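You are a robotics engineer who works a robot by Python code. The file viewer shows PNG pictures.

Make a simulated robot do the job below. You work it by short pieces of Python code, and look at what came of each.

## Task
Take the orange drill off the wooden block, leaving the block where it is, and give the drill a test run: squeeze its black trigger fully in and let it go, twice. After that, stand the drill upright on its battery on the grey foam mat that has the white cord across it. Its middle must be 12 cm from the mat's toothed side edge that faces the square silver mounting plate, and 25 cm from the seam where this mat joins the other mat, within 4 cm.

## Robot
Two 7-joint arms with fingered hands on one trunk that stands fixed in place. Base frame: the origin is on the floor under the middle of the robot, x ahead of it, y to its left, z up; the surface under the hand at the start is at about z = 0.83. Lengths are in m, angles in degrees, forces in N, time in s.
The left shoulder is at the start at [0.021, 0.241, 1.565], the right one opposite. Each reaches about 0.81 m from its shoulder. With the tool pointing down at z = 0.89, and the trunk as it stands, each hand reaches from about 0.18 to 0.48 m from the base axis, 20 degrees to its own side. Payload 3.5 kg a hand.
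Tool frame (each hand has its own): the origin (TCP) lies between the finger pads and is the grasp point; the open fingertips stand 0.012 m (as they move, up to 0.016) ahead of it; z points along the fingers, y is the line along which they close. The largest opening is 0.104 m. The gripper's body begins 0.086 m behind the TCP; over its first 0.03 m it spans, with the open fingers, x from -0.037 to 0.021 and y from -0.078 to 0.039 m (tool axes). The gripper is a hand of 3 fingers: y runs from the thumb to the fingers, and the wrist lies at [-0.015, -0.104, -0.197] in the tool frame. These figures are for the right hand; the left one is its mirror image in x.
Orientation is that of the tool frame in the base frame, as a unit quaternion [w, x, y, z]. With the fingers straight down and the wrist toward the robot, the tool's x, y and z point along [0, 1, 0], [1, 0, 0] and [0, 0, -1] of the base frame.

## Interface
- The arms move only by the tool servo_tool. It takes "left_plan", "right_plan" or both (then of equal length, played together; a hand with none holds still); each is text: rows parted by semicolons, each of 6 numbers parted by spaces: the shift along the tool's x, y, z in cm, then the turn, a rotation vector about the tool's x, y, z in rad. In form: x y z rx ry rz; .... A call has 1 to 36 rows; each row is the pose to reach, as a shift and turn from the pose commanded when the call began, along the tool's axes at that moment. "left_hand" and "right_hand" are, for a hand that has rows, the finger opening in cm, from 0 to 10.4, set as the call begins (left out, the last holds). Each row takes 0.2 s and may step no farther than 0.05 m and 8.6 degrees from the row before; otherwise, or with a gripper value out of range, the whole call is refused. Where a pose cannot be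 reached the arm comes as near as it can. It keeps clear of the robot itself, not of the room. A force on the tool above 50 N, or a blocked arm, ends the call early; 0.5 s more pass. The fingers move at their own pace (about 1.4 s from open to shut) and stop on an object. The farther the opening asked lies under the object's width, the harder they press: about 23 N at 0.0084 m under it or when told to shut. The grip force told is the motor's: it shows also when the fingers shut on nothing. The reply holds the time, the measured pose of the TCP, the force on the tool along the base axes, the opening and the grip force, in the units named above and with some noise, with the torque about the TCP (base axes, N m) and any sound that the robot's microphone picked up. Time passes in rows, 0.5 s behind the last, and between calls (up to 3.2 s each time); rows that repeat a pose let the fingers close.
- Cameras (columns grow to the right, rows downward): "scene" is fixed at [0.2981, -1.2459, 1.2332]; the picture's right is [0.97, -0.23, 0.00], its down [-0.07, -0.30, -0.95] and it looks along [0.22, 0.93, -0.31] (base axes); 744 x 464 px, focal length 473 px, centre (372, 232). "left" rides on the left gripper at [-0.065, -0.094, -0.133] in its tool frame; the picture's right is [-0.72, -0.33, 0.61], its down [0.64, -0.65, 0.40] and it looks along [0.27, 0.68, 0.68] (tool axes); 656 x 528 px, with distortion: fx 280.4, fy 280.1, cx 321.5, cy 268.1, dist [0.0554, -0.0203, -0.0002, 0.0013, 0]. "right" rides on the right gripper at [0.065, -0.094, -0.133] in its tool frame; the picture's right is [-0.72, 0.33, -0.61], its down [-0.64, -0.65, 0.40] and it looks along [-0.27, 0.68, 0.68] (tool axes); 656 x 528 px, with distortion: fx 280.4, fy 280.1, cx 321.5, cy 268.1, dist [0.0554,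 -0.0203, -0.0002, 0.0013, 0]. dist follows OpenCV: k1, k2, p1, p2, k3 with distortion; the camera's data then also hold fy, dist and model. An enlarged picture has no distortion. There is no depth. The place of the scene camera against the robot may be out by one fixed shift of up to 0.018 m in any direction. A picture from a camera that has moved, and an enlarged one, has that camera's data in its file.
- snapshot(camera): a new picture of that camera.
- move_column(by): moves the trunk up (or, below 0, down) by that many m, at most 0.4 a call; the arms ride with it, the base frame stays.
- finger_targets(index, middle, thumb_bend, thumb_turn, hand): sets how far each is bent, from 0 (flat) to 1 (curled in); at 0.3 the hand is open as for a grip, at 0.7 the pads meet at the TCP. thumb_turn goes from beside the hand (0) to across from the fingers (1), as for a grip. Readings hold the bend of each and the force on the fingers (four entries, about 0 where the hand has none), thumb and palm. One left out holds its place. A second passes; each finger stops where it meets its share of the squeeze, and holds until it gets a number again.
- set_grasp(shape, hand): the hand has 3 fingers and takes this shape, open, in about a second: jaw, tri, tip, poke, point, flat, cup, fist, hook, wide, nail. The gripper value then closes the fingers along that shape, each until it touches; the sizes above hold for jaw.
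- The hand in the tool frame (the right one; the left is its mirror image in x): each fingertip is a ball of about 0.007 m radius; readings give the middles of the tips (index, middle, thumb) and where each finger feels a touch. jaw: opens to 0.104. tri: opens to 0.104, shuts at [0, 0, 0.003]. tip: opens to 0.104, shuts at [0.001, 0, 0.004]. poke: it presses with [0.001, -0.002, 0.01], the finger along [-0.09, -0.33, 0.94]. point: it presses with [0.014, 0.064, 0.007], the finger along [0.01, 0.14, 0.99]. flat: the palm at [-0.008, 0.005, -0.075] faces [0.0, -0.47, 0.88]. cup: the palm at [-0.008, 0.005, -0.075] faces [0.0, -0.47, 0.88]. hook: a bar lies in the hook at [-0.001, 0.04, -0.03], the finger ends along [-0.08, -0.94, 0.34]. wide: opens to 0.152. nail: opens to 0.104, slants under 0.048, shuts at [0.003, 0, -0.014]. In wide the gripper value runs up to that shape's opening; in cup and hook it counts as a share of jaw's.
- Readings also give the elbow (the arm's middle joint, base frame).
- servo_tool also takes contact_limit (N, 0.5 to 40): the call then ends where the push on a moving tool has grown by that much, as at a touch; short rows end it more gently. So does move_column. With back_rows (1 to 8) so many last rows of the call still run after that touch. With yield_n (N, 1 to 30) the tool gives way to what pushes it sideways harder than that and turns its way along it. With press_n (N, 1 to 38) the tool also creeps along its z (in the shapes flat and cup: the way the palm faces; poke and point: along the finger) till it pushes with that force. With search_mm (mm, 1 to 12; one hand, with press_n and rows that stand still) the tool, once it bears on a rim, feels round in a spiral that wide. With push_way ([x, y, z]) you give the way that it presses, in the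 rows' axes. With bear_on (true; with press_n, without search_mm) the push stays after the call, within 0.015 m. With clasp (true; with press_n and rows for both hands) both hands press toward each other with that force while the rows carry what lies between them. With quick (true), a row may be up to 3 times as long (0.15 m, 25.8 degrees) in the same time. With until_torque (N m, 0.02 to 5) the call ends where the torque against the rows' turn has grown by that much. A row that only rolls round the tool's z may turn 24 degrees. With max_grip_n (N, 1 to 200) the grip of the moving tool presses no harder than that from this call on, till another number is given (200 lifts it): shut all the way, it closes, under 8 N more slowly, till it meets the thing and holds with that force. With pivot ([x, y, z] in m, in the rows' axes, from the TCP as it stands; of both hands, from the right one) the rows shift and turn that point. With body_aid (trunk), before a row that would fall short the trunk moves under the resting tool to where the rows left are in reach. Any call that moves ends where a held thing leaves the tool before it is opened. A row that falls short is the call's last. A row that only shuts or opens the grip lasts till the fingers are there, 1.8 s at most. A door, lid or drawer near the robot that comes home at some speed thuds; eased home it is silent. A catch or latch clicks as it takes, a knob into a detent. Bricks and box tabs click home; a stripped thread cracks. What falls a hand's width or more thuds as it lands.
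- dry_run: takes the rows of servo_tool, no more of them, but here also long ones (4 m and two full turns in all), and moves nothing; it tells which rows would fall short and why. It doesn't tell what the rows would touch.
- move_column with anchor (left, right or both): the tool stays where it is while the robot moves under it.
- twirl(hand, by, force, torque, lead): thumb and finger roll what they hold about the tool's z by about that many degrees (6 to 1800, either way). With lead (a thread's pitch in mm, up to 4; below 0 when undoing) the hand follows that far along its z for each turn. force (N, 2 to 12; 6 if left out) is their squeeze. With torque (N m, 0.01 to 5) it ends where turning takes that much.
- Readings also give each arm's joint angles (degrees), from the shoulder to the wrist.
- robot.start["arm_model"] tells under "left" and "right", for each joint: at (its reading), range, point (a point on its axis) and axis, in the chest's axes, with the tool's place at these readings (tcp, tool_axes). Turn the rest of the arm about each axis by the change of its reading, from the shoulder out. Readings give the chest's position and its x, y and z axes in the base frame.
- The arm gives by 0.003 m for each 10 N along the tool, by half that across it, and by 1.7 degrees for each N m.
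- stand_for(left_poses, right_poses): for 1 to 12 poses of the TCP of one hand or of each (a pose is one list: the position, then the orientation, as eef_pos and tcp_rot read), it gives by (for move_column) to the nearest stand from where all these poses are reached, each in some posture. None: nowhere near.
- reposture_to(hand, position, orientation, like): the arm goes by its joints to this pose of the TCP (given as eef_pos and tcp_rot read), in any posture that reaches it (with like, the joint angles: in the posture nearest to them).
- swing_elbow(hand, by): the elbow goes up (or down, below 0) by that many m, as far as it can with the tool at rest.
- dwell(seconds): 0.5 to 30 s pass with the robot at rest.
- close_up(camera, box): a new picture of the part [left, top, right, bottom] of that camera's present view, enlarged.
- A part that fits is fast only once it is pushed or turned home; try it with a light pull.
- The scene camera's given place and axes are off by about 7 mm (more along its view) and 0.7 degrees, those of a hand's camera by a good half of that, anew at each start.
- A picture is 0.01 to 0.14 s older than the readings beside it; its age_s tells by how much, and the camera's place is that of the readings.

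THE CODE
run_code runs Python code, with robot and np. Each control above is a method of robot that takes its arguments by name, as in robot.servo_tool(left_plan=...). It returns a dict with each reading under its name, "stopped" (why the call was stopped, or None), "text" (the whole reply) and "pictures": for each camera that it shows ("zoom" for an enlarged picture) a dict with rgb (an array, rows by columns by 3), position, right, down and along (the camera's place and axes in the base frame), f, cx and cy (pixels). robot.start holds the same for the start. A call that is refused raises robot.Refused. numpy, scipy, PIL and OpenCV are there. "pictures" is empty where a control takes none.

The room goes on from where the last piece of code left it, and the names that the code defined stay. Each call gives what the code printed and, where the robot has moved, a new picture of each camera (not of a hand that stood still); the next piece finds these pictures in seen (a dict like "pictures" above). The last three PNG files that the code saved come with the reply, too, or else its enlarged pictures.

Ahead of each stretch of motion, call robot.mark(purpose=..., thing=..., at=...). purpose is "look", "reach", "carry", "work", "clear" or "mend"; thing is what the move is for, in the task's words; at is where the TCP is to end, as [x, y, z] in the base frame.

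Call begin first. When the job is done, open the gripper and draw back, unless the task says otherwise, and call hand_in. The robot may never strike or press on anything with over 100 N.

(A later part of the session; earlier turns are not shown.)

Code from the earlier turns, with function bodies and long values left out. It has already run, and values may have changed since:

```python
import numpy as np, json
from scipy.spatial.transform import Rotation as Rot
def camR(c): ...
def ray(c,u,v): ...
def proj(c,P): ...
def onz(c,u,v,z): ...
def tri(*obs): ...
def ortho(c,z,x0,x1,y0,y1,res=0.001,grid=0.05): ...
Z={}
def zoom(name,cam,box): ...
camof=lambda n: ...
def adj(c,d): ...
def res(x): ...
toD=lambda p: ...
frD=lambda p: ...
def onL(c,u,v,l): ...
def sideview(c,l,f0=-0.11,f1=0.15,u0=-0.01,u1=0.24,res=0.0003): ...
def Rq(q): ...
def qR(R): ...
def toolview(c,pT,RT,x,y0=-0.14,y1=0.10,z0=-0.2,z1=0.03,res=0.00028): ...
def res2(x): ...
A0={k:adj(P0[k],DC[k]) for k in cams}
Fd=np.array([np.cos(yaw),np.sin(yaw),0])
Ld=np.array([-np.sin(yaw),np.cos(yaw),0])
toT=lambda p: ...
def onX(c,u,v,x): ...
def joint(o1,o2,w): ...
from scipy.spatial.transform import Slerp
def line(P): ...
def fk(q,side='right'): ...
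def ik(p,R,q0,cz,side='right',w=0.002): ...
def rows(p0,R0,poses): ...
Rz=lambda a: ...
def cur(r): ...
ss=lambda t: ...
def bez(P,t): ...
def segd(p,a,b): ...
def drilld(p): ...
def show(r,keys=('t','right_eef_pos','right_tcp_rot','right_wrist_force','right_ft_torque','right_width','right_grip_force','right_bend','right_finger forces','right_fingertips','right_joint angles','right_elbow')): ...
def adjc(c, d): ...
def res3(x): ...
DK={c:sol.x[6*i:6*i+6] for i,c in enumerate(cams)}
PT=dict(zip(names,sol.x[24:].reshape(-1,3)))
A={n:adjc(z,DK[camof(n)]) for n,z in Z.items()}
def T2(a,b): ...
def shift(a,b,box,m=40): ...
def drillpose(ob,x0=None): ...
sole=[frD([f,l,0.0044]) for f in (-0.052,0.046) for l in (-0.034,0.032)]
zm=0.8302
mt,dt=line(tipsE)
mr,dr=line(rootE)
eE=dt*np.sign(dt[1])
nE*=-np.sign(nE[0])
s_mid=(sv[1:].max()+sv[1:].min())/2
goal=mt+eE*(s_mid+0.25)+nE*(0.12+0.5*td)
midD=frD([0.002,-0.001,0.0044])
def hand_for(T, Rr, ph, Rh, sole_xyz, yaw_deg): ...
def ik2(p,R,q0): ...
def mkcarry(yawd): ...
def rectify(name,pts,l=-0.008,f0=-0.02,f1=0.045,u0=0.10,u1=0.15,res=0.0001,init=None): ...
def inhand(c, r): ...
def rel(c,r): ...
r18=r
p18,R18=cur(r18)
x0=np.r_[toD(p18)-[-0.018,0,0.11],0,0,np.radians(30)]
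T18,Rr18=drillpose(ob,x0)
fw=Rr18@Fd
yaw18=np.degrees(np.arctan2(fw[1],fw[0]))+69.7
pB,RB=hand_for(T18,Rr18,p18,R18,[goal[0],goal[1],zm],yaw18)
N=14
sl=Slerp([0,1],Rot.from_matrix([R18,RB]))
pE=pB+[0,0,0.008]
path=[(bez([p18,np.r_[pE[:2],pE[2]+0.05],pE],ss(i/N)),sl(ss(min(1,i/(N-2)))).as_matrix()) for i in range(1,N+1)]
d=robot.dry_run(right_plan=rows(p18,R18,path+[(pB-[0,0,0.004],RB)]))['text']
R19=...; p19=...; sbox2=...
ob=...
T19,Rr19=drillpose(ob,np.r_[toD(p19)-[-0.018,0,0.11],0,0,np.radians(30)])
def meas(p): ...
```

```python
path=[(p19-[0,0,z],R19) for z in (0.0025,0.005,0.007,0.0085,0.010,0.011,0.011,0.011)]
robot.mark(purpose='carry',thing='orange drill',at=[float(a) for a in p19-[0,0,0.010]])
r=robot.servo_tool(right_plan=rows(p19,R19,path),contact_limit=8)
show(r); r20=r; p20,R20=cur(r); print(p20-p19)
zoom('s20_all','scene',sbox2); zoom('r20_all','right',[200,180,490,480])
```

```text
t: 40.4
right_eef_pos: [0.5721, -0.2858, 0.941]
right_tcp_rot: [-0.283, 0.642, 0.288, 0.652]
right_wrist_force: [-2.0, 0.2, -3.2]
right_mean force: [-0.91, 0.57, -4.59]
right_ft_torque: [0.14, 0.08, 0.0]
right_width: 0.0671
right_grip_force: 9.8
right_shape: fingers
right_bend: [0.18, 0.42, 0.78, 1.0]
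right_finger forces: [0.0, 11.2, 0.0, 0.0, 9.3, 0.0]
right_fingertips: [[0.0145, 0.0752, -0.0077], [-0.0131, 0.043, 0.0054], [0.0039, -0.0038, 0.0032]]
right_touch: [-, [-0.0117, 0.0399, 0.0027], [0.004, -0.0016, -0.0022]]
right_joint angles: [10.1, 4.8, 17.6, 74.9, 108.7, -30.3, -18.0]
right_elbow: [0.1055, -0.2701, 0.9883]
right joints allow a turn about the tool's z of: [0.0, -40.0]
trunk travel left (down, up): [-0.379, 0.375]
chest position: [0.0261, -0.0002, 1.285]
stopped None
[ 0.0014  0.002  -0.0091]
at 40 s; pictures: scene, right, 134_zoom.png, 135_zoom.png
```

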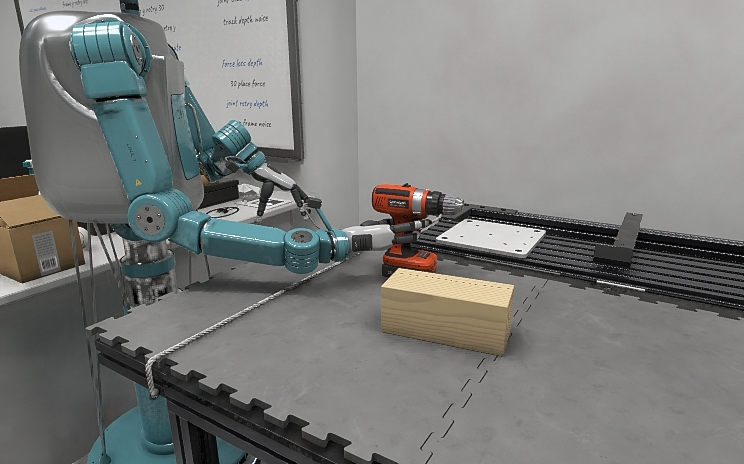

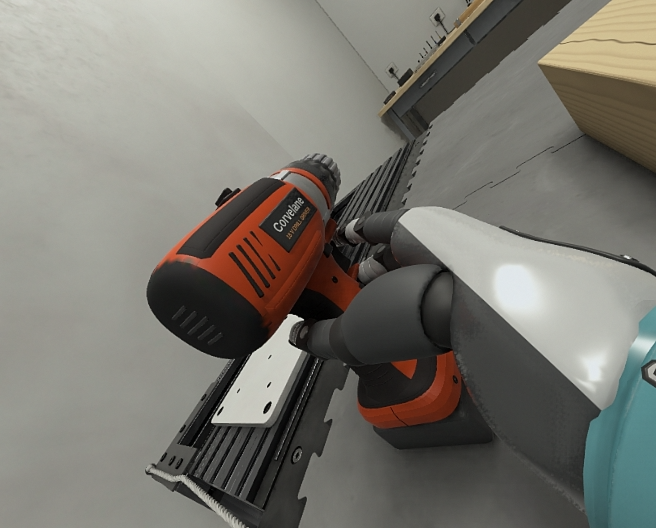

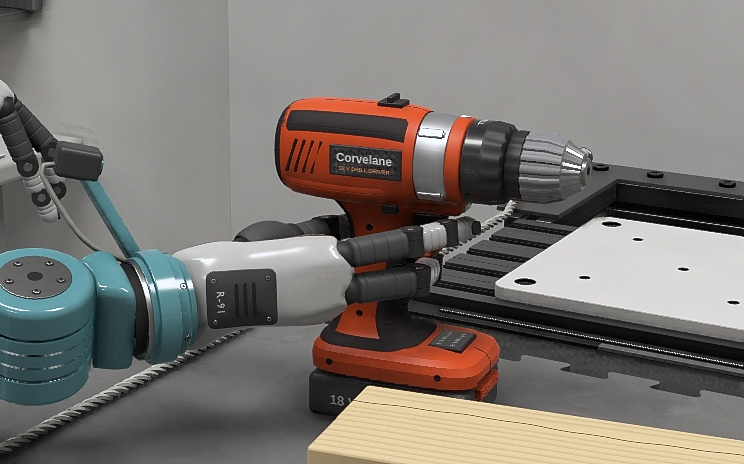

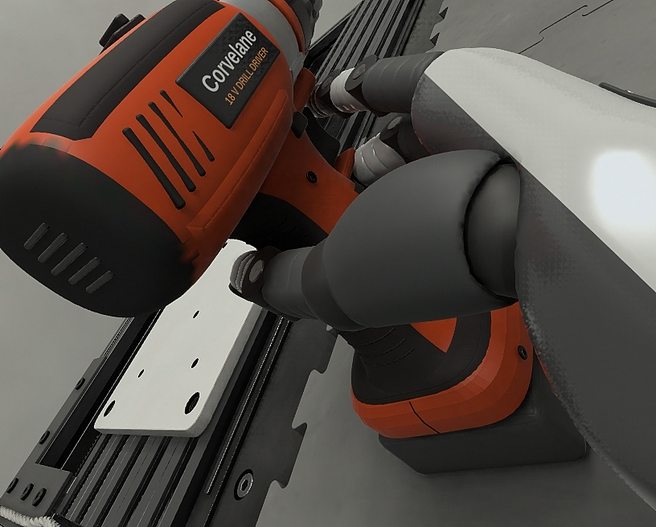

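```python
robot.mark(purpose='carry',thing='orange drill',at=[float(a) for a in p20-[0,0,0.002]])
r=robot.servo_tool(right_plan=rows(p20,R20,[(p20-[0,0,0.0018],R20)]))
print(r['right_eef_pos'],r['right_wrist_force'],r['right_finger forces'])
if r['right_wrist_force'][2]>-3.5:
    robot.mark(purpose='clear',thing='orange drill',at=[float(a) for a in r['right_eef_pos']])
    r=robot.finger_targets(middle=0.2,thumb_bend=0.45,hand='right')
    show(r)
r21=r; p21,R21=cur(r)
zoom('s21_all','scene',sbox2); zoom('r21_all','right',[200,180,490,480])
```

```text
[0.5726, -0.2864, 0.9399] [0.2, 0.0, -1.1] [0.0, 10.2, 0.1, 0.0, 9.2, 0.0]
t: 42.6
right_eef_pos: [0.5722, -0.2858, 0.9376]
right_tcp_rot: [-0.285, 0.644, 0.287, 0.65]
right_wrist_force: [-0.1, 0.4, -0.5]
right_mean force: [-0.06, 0.01, -0.35]
right_ft_torque: [-0.01, 0.04, -0.02]
right_width: 0.1026
right_grip_force: 0.2
right_shape: fingers
right_bend: [0.18, 0.2, 0.37, 1.0]
right_finger forces: [0.0, 0.0, 0.0, 0.0, 0.0, 0.0]
right_fingertips: [[0.0089, 0.0761, -0.0071], [-0.0111, 0.0756, 0.0003], [-0.0028, -0.0399, 0.0024]]
right_joint angles: [10.4, 4.9, 17.4, 74.2, 108.5, -30.2, -17.8]
right_elbow: [0.1058, -0.2756, 0.9903]
trunk travel left (down, up): [-0.379, 0.375]
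chest position: [0.026, 0.0, 1.285]
stopped None
at 43 s; pictures: scene, right, 139_zoom.png, 140_zoom.png
```

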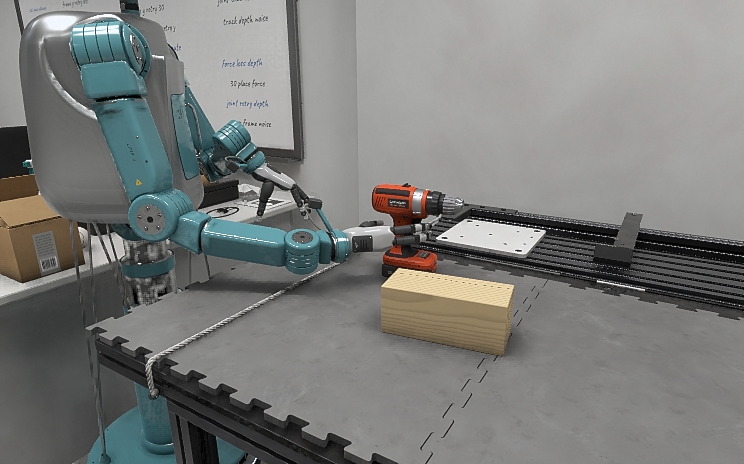

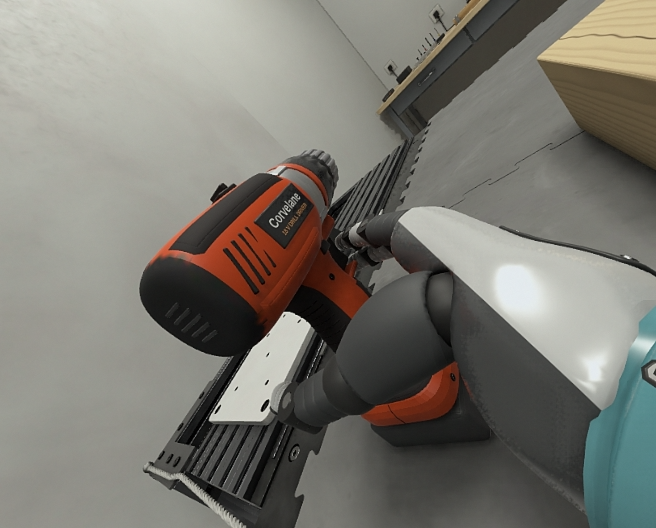

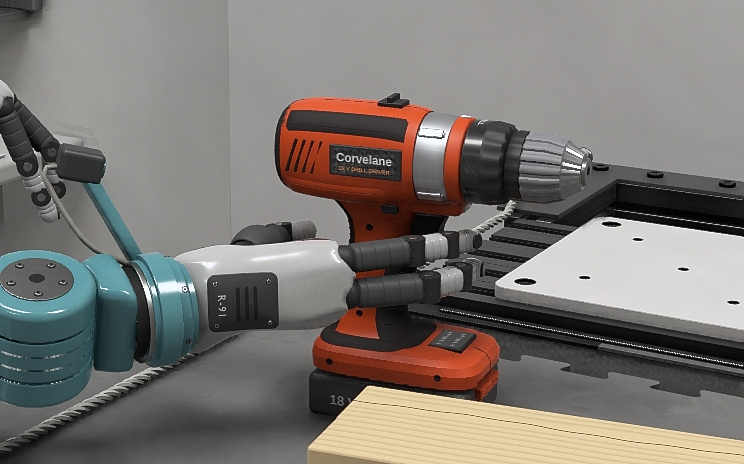

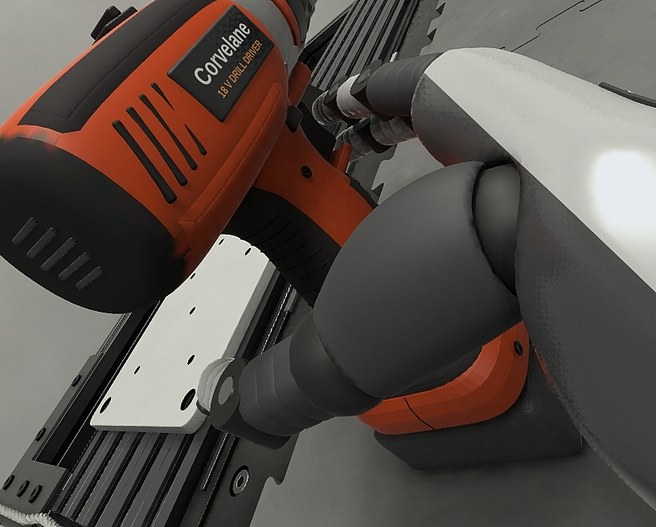

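```python
zt=R21[:,2]; pOut=p21-0.14*zt+[0,0,0.08]
N=12
path=[(bez([p21,p21-0.075*zt,p21-0.11*zt+[0,0,0.01],pOut],ss(i/N)),R21) for i in range(1,N+1)]
HP2=np.array(r21['right_fingertips']+[[-0.011,0.068,-0.047],[-0.011,0.03,-0.08],[0.011,0.027,-0.078],[-0.02,0,-0.09],[0,-0.044,-0.02]])
c0=frD([-0.018,0,0.11]); inv=lambda p:c0+Rr19.T@(p+[0,0,0.0065]-T19(c0))
b0=PT['bt_near'][:2]; bw=PT['bt_far'][:2]-b0; bw/=np.linalg.norm(bw); bl=np.array([bw[1],-bw[0]])
def blockd(p): 
    q=np.array([(p[:2]-b0)@bl-0.1,(p[:2]-b0)@bw-0.042,p[2]-0.872]); return np.linalg.norm(np.maximum(np.abs(q)-[0.1,0.042,0.042],0))
cd=[min(drilld(inv(p+R@h)) for h in HP2) for p,R in path]; cb=[min(blockd(p+R@h) for h in HP2) for p,R in path]
print(np.round(cd,3),np.round(cb,3))
d=robot.dry_run(right_plan=rows(p21,R21,path))['text']; print(d)
if d.startswith('every') and min(cd)>0.01 and min(cb)>0.035:
    robot.mark(purpose='clear',thing='orange drill',at=[float(a) for a in pOut])
    r=robot.servo_tool(right_plan=rows(p21,R21,path))
    show(r); r22=r
    zoom('s22_all','scene',[340,165,560,365]); zoom('r22_all','right',[130,190,430,490])
```

```text
[0.011 0.011 0.019 0.036 0.048 0.058 0.066 0.074 0.082 0.089 0.095 0.097] [0.109 0.1   0.088 0.076 0.065 0.053 0.049 0.055 0.067 0.081 0.091 0.095]
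every row is in reach
right fingertips at the last pose, as now bent (base frame): [[0.529, -0.446, 1.025], [0.534, -0.441, 1.005], [0.45, -0.361, 1.012]]
t: 45.3
right_eef_pos: [0.4768, -0.3887, 1.0146]
right_tcp_rot: [-0.284, 0.645, 0.287, 0.649]
right_wrist_force: [1.3, -0.5, -0.4]
right_ft_torque: [0.01, 0.01, -0.01]
right_width: 0.1025
right_grip_force: 0.1
right_shape: fingers
right_bend: [0.18, 0.2, 0.37, 1.0]
right_finger forces: [0.0, 0.0, 0.0, 0.1, 0.0, 0.0]
right_fingertips: [[0.0089, 0.0761, -0.0071], [-0.0111, 0.0756, 0.0003], [-0.0028, -0.0399, 0.0024]]
right_joint angles: [-9.0, 20.8, 24.5, 97.6, 109.5, -30.5, 5.5]
right_elbow: [0.0074, -0.3598, 1.007]
right joints allow a turn about the tool's z of: [10.0, -90.0]
trunk travel left (down, up): [-0.379, 0.375]
chest position: [0.0259, 0.0, 1.285]
stopped None
at 45 s; pictures: scene, right, 144_zoom.png, 145_zoom.png
```

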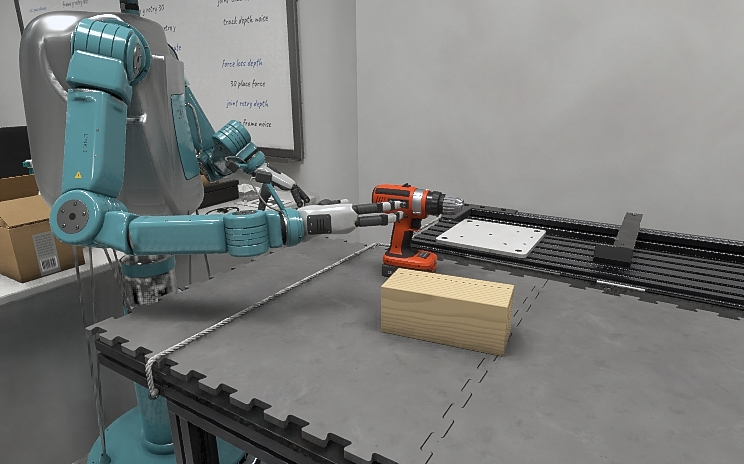

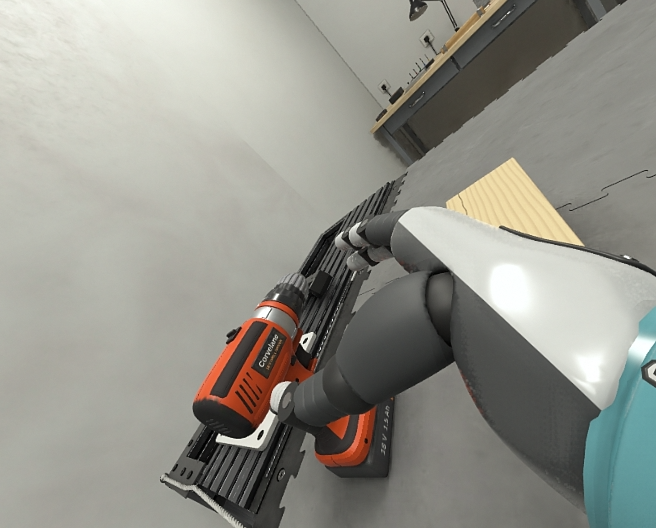

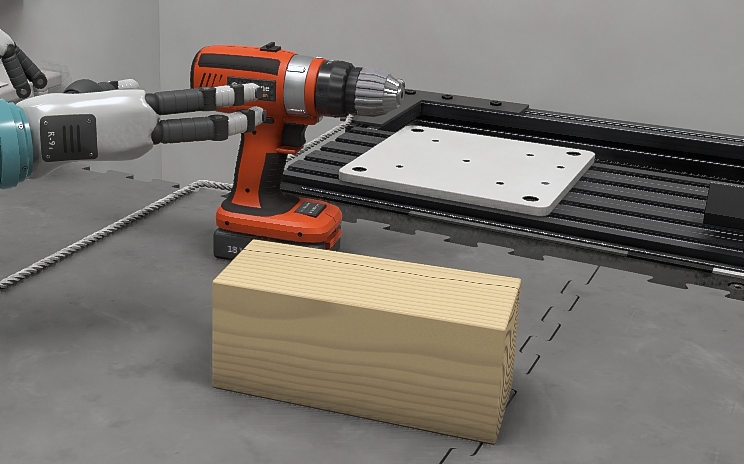

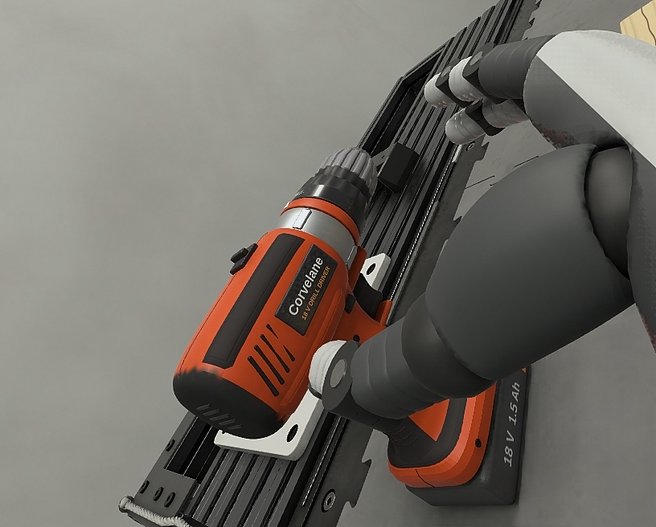

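```python
for n in ('s22_all','r22_all'): A[n]=adjc(Z[n],DK[camof(n)])
ob=[('r22_all','screw_b',478,443),('r22_all','lab_tr',275,317),('r22_all','lab_br',304,336),('r22_all','lab_tf',313,245),('r22_all','lab_bf',339,264),
    ('s22_all','chuck',402,91),('s22_all','screw_b',227,223),('s22_all','screw_f',300,234.5),('s22_all','screw_h',248,190)]
T22,Rr22=drillpose(ob,np.r_[toD(p20)-[-0.018,0,0.11],0,0,np.radians(30)])
print('tilt',np.degrees(np.arccos(Rr22[2,2])),T22(midD),meas(T22(midD)))
b=robot.close_up(camera='scene',box=[370,255,550,367])['pictures']['zoom']
print('block shift px',shift(Z['s_block']['rgb'],b['rgb'],(30,200,130,340),20),shift(Z['s_block']['rgb'],b['rgb'],(500,180,620,430),20))
_=robot.close_up(camera='scene',box=[350,175,490,282])
```

```text
shift FLU mm [-227.6   98.5  -84.9] turn about FLU deg [ 1.3 -0.  33.6] res 3.1
tilt 1.2442548003773473 [ 0.6005 -0.3156  0.8289] from edge (tooth tips / roots) 0.123 / 0.109, from seam 0.251
block shift px (0, 0, 0.98) (0, 0, 0.993)
at 45 s; pictures: 147_zoom.png, 148_zoom.png
```

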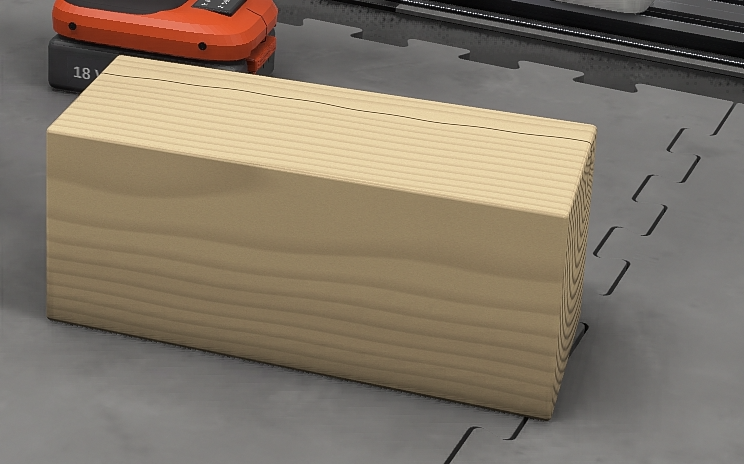

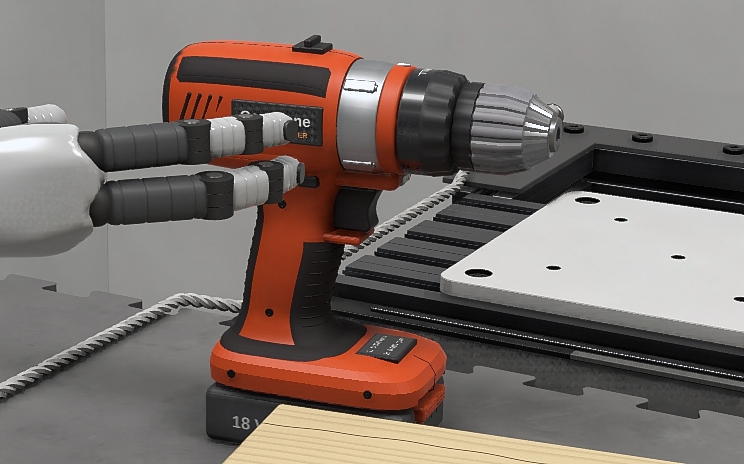

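Request:
hand_in()

```text
Handed in.
```

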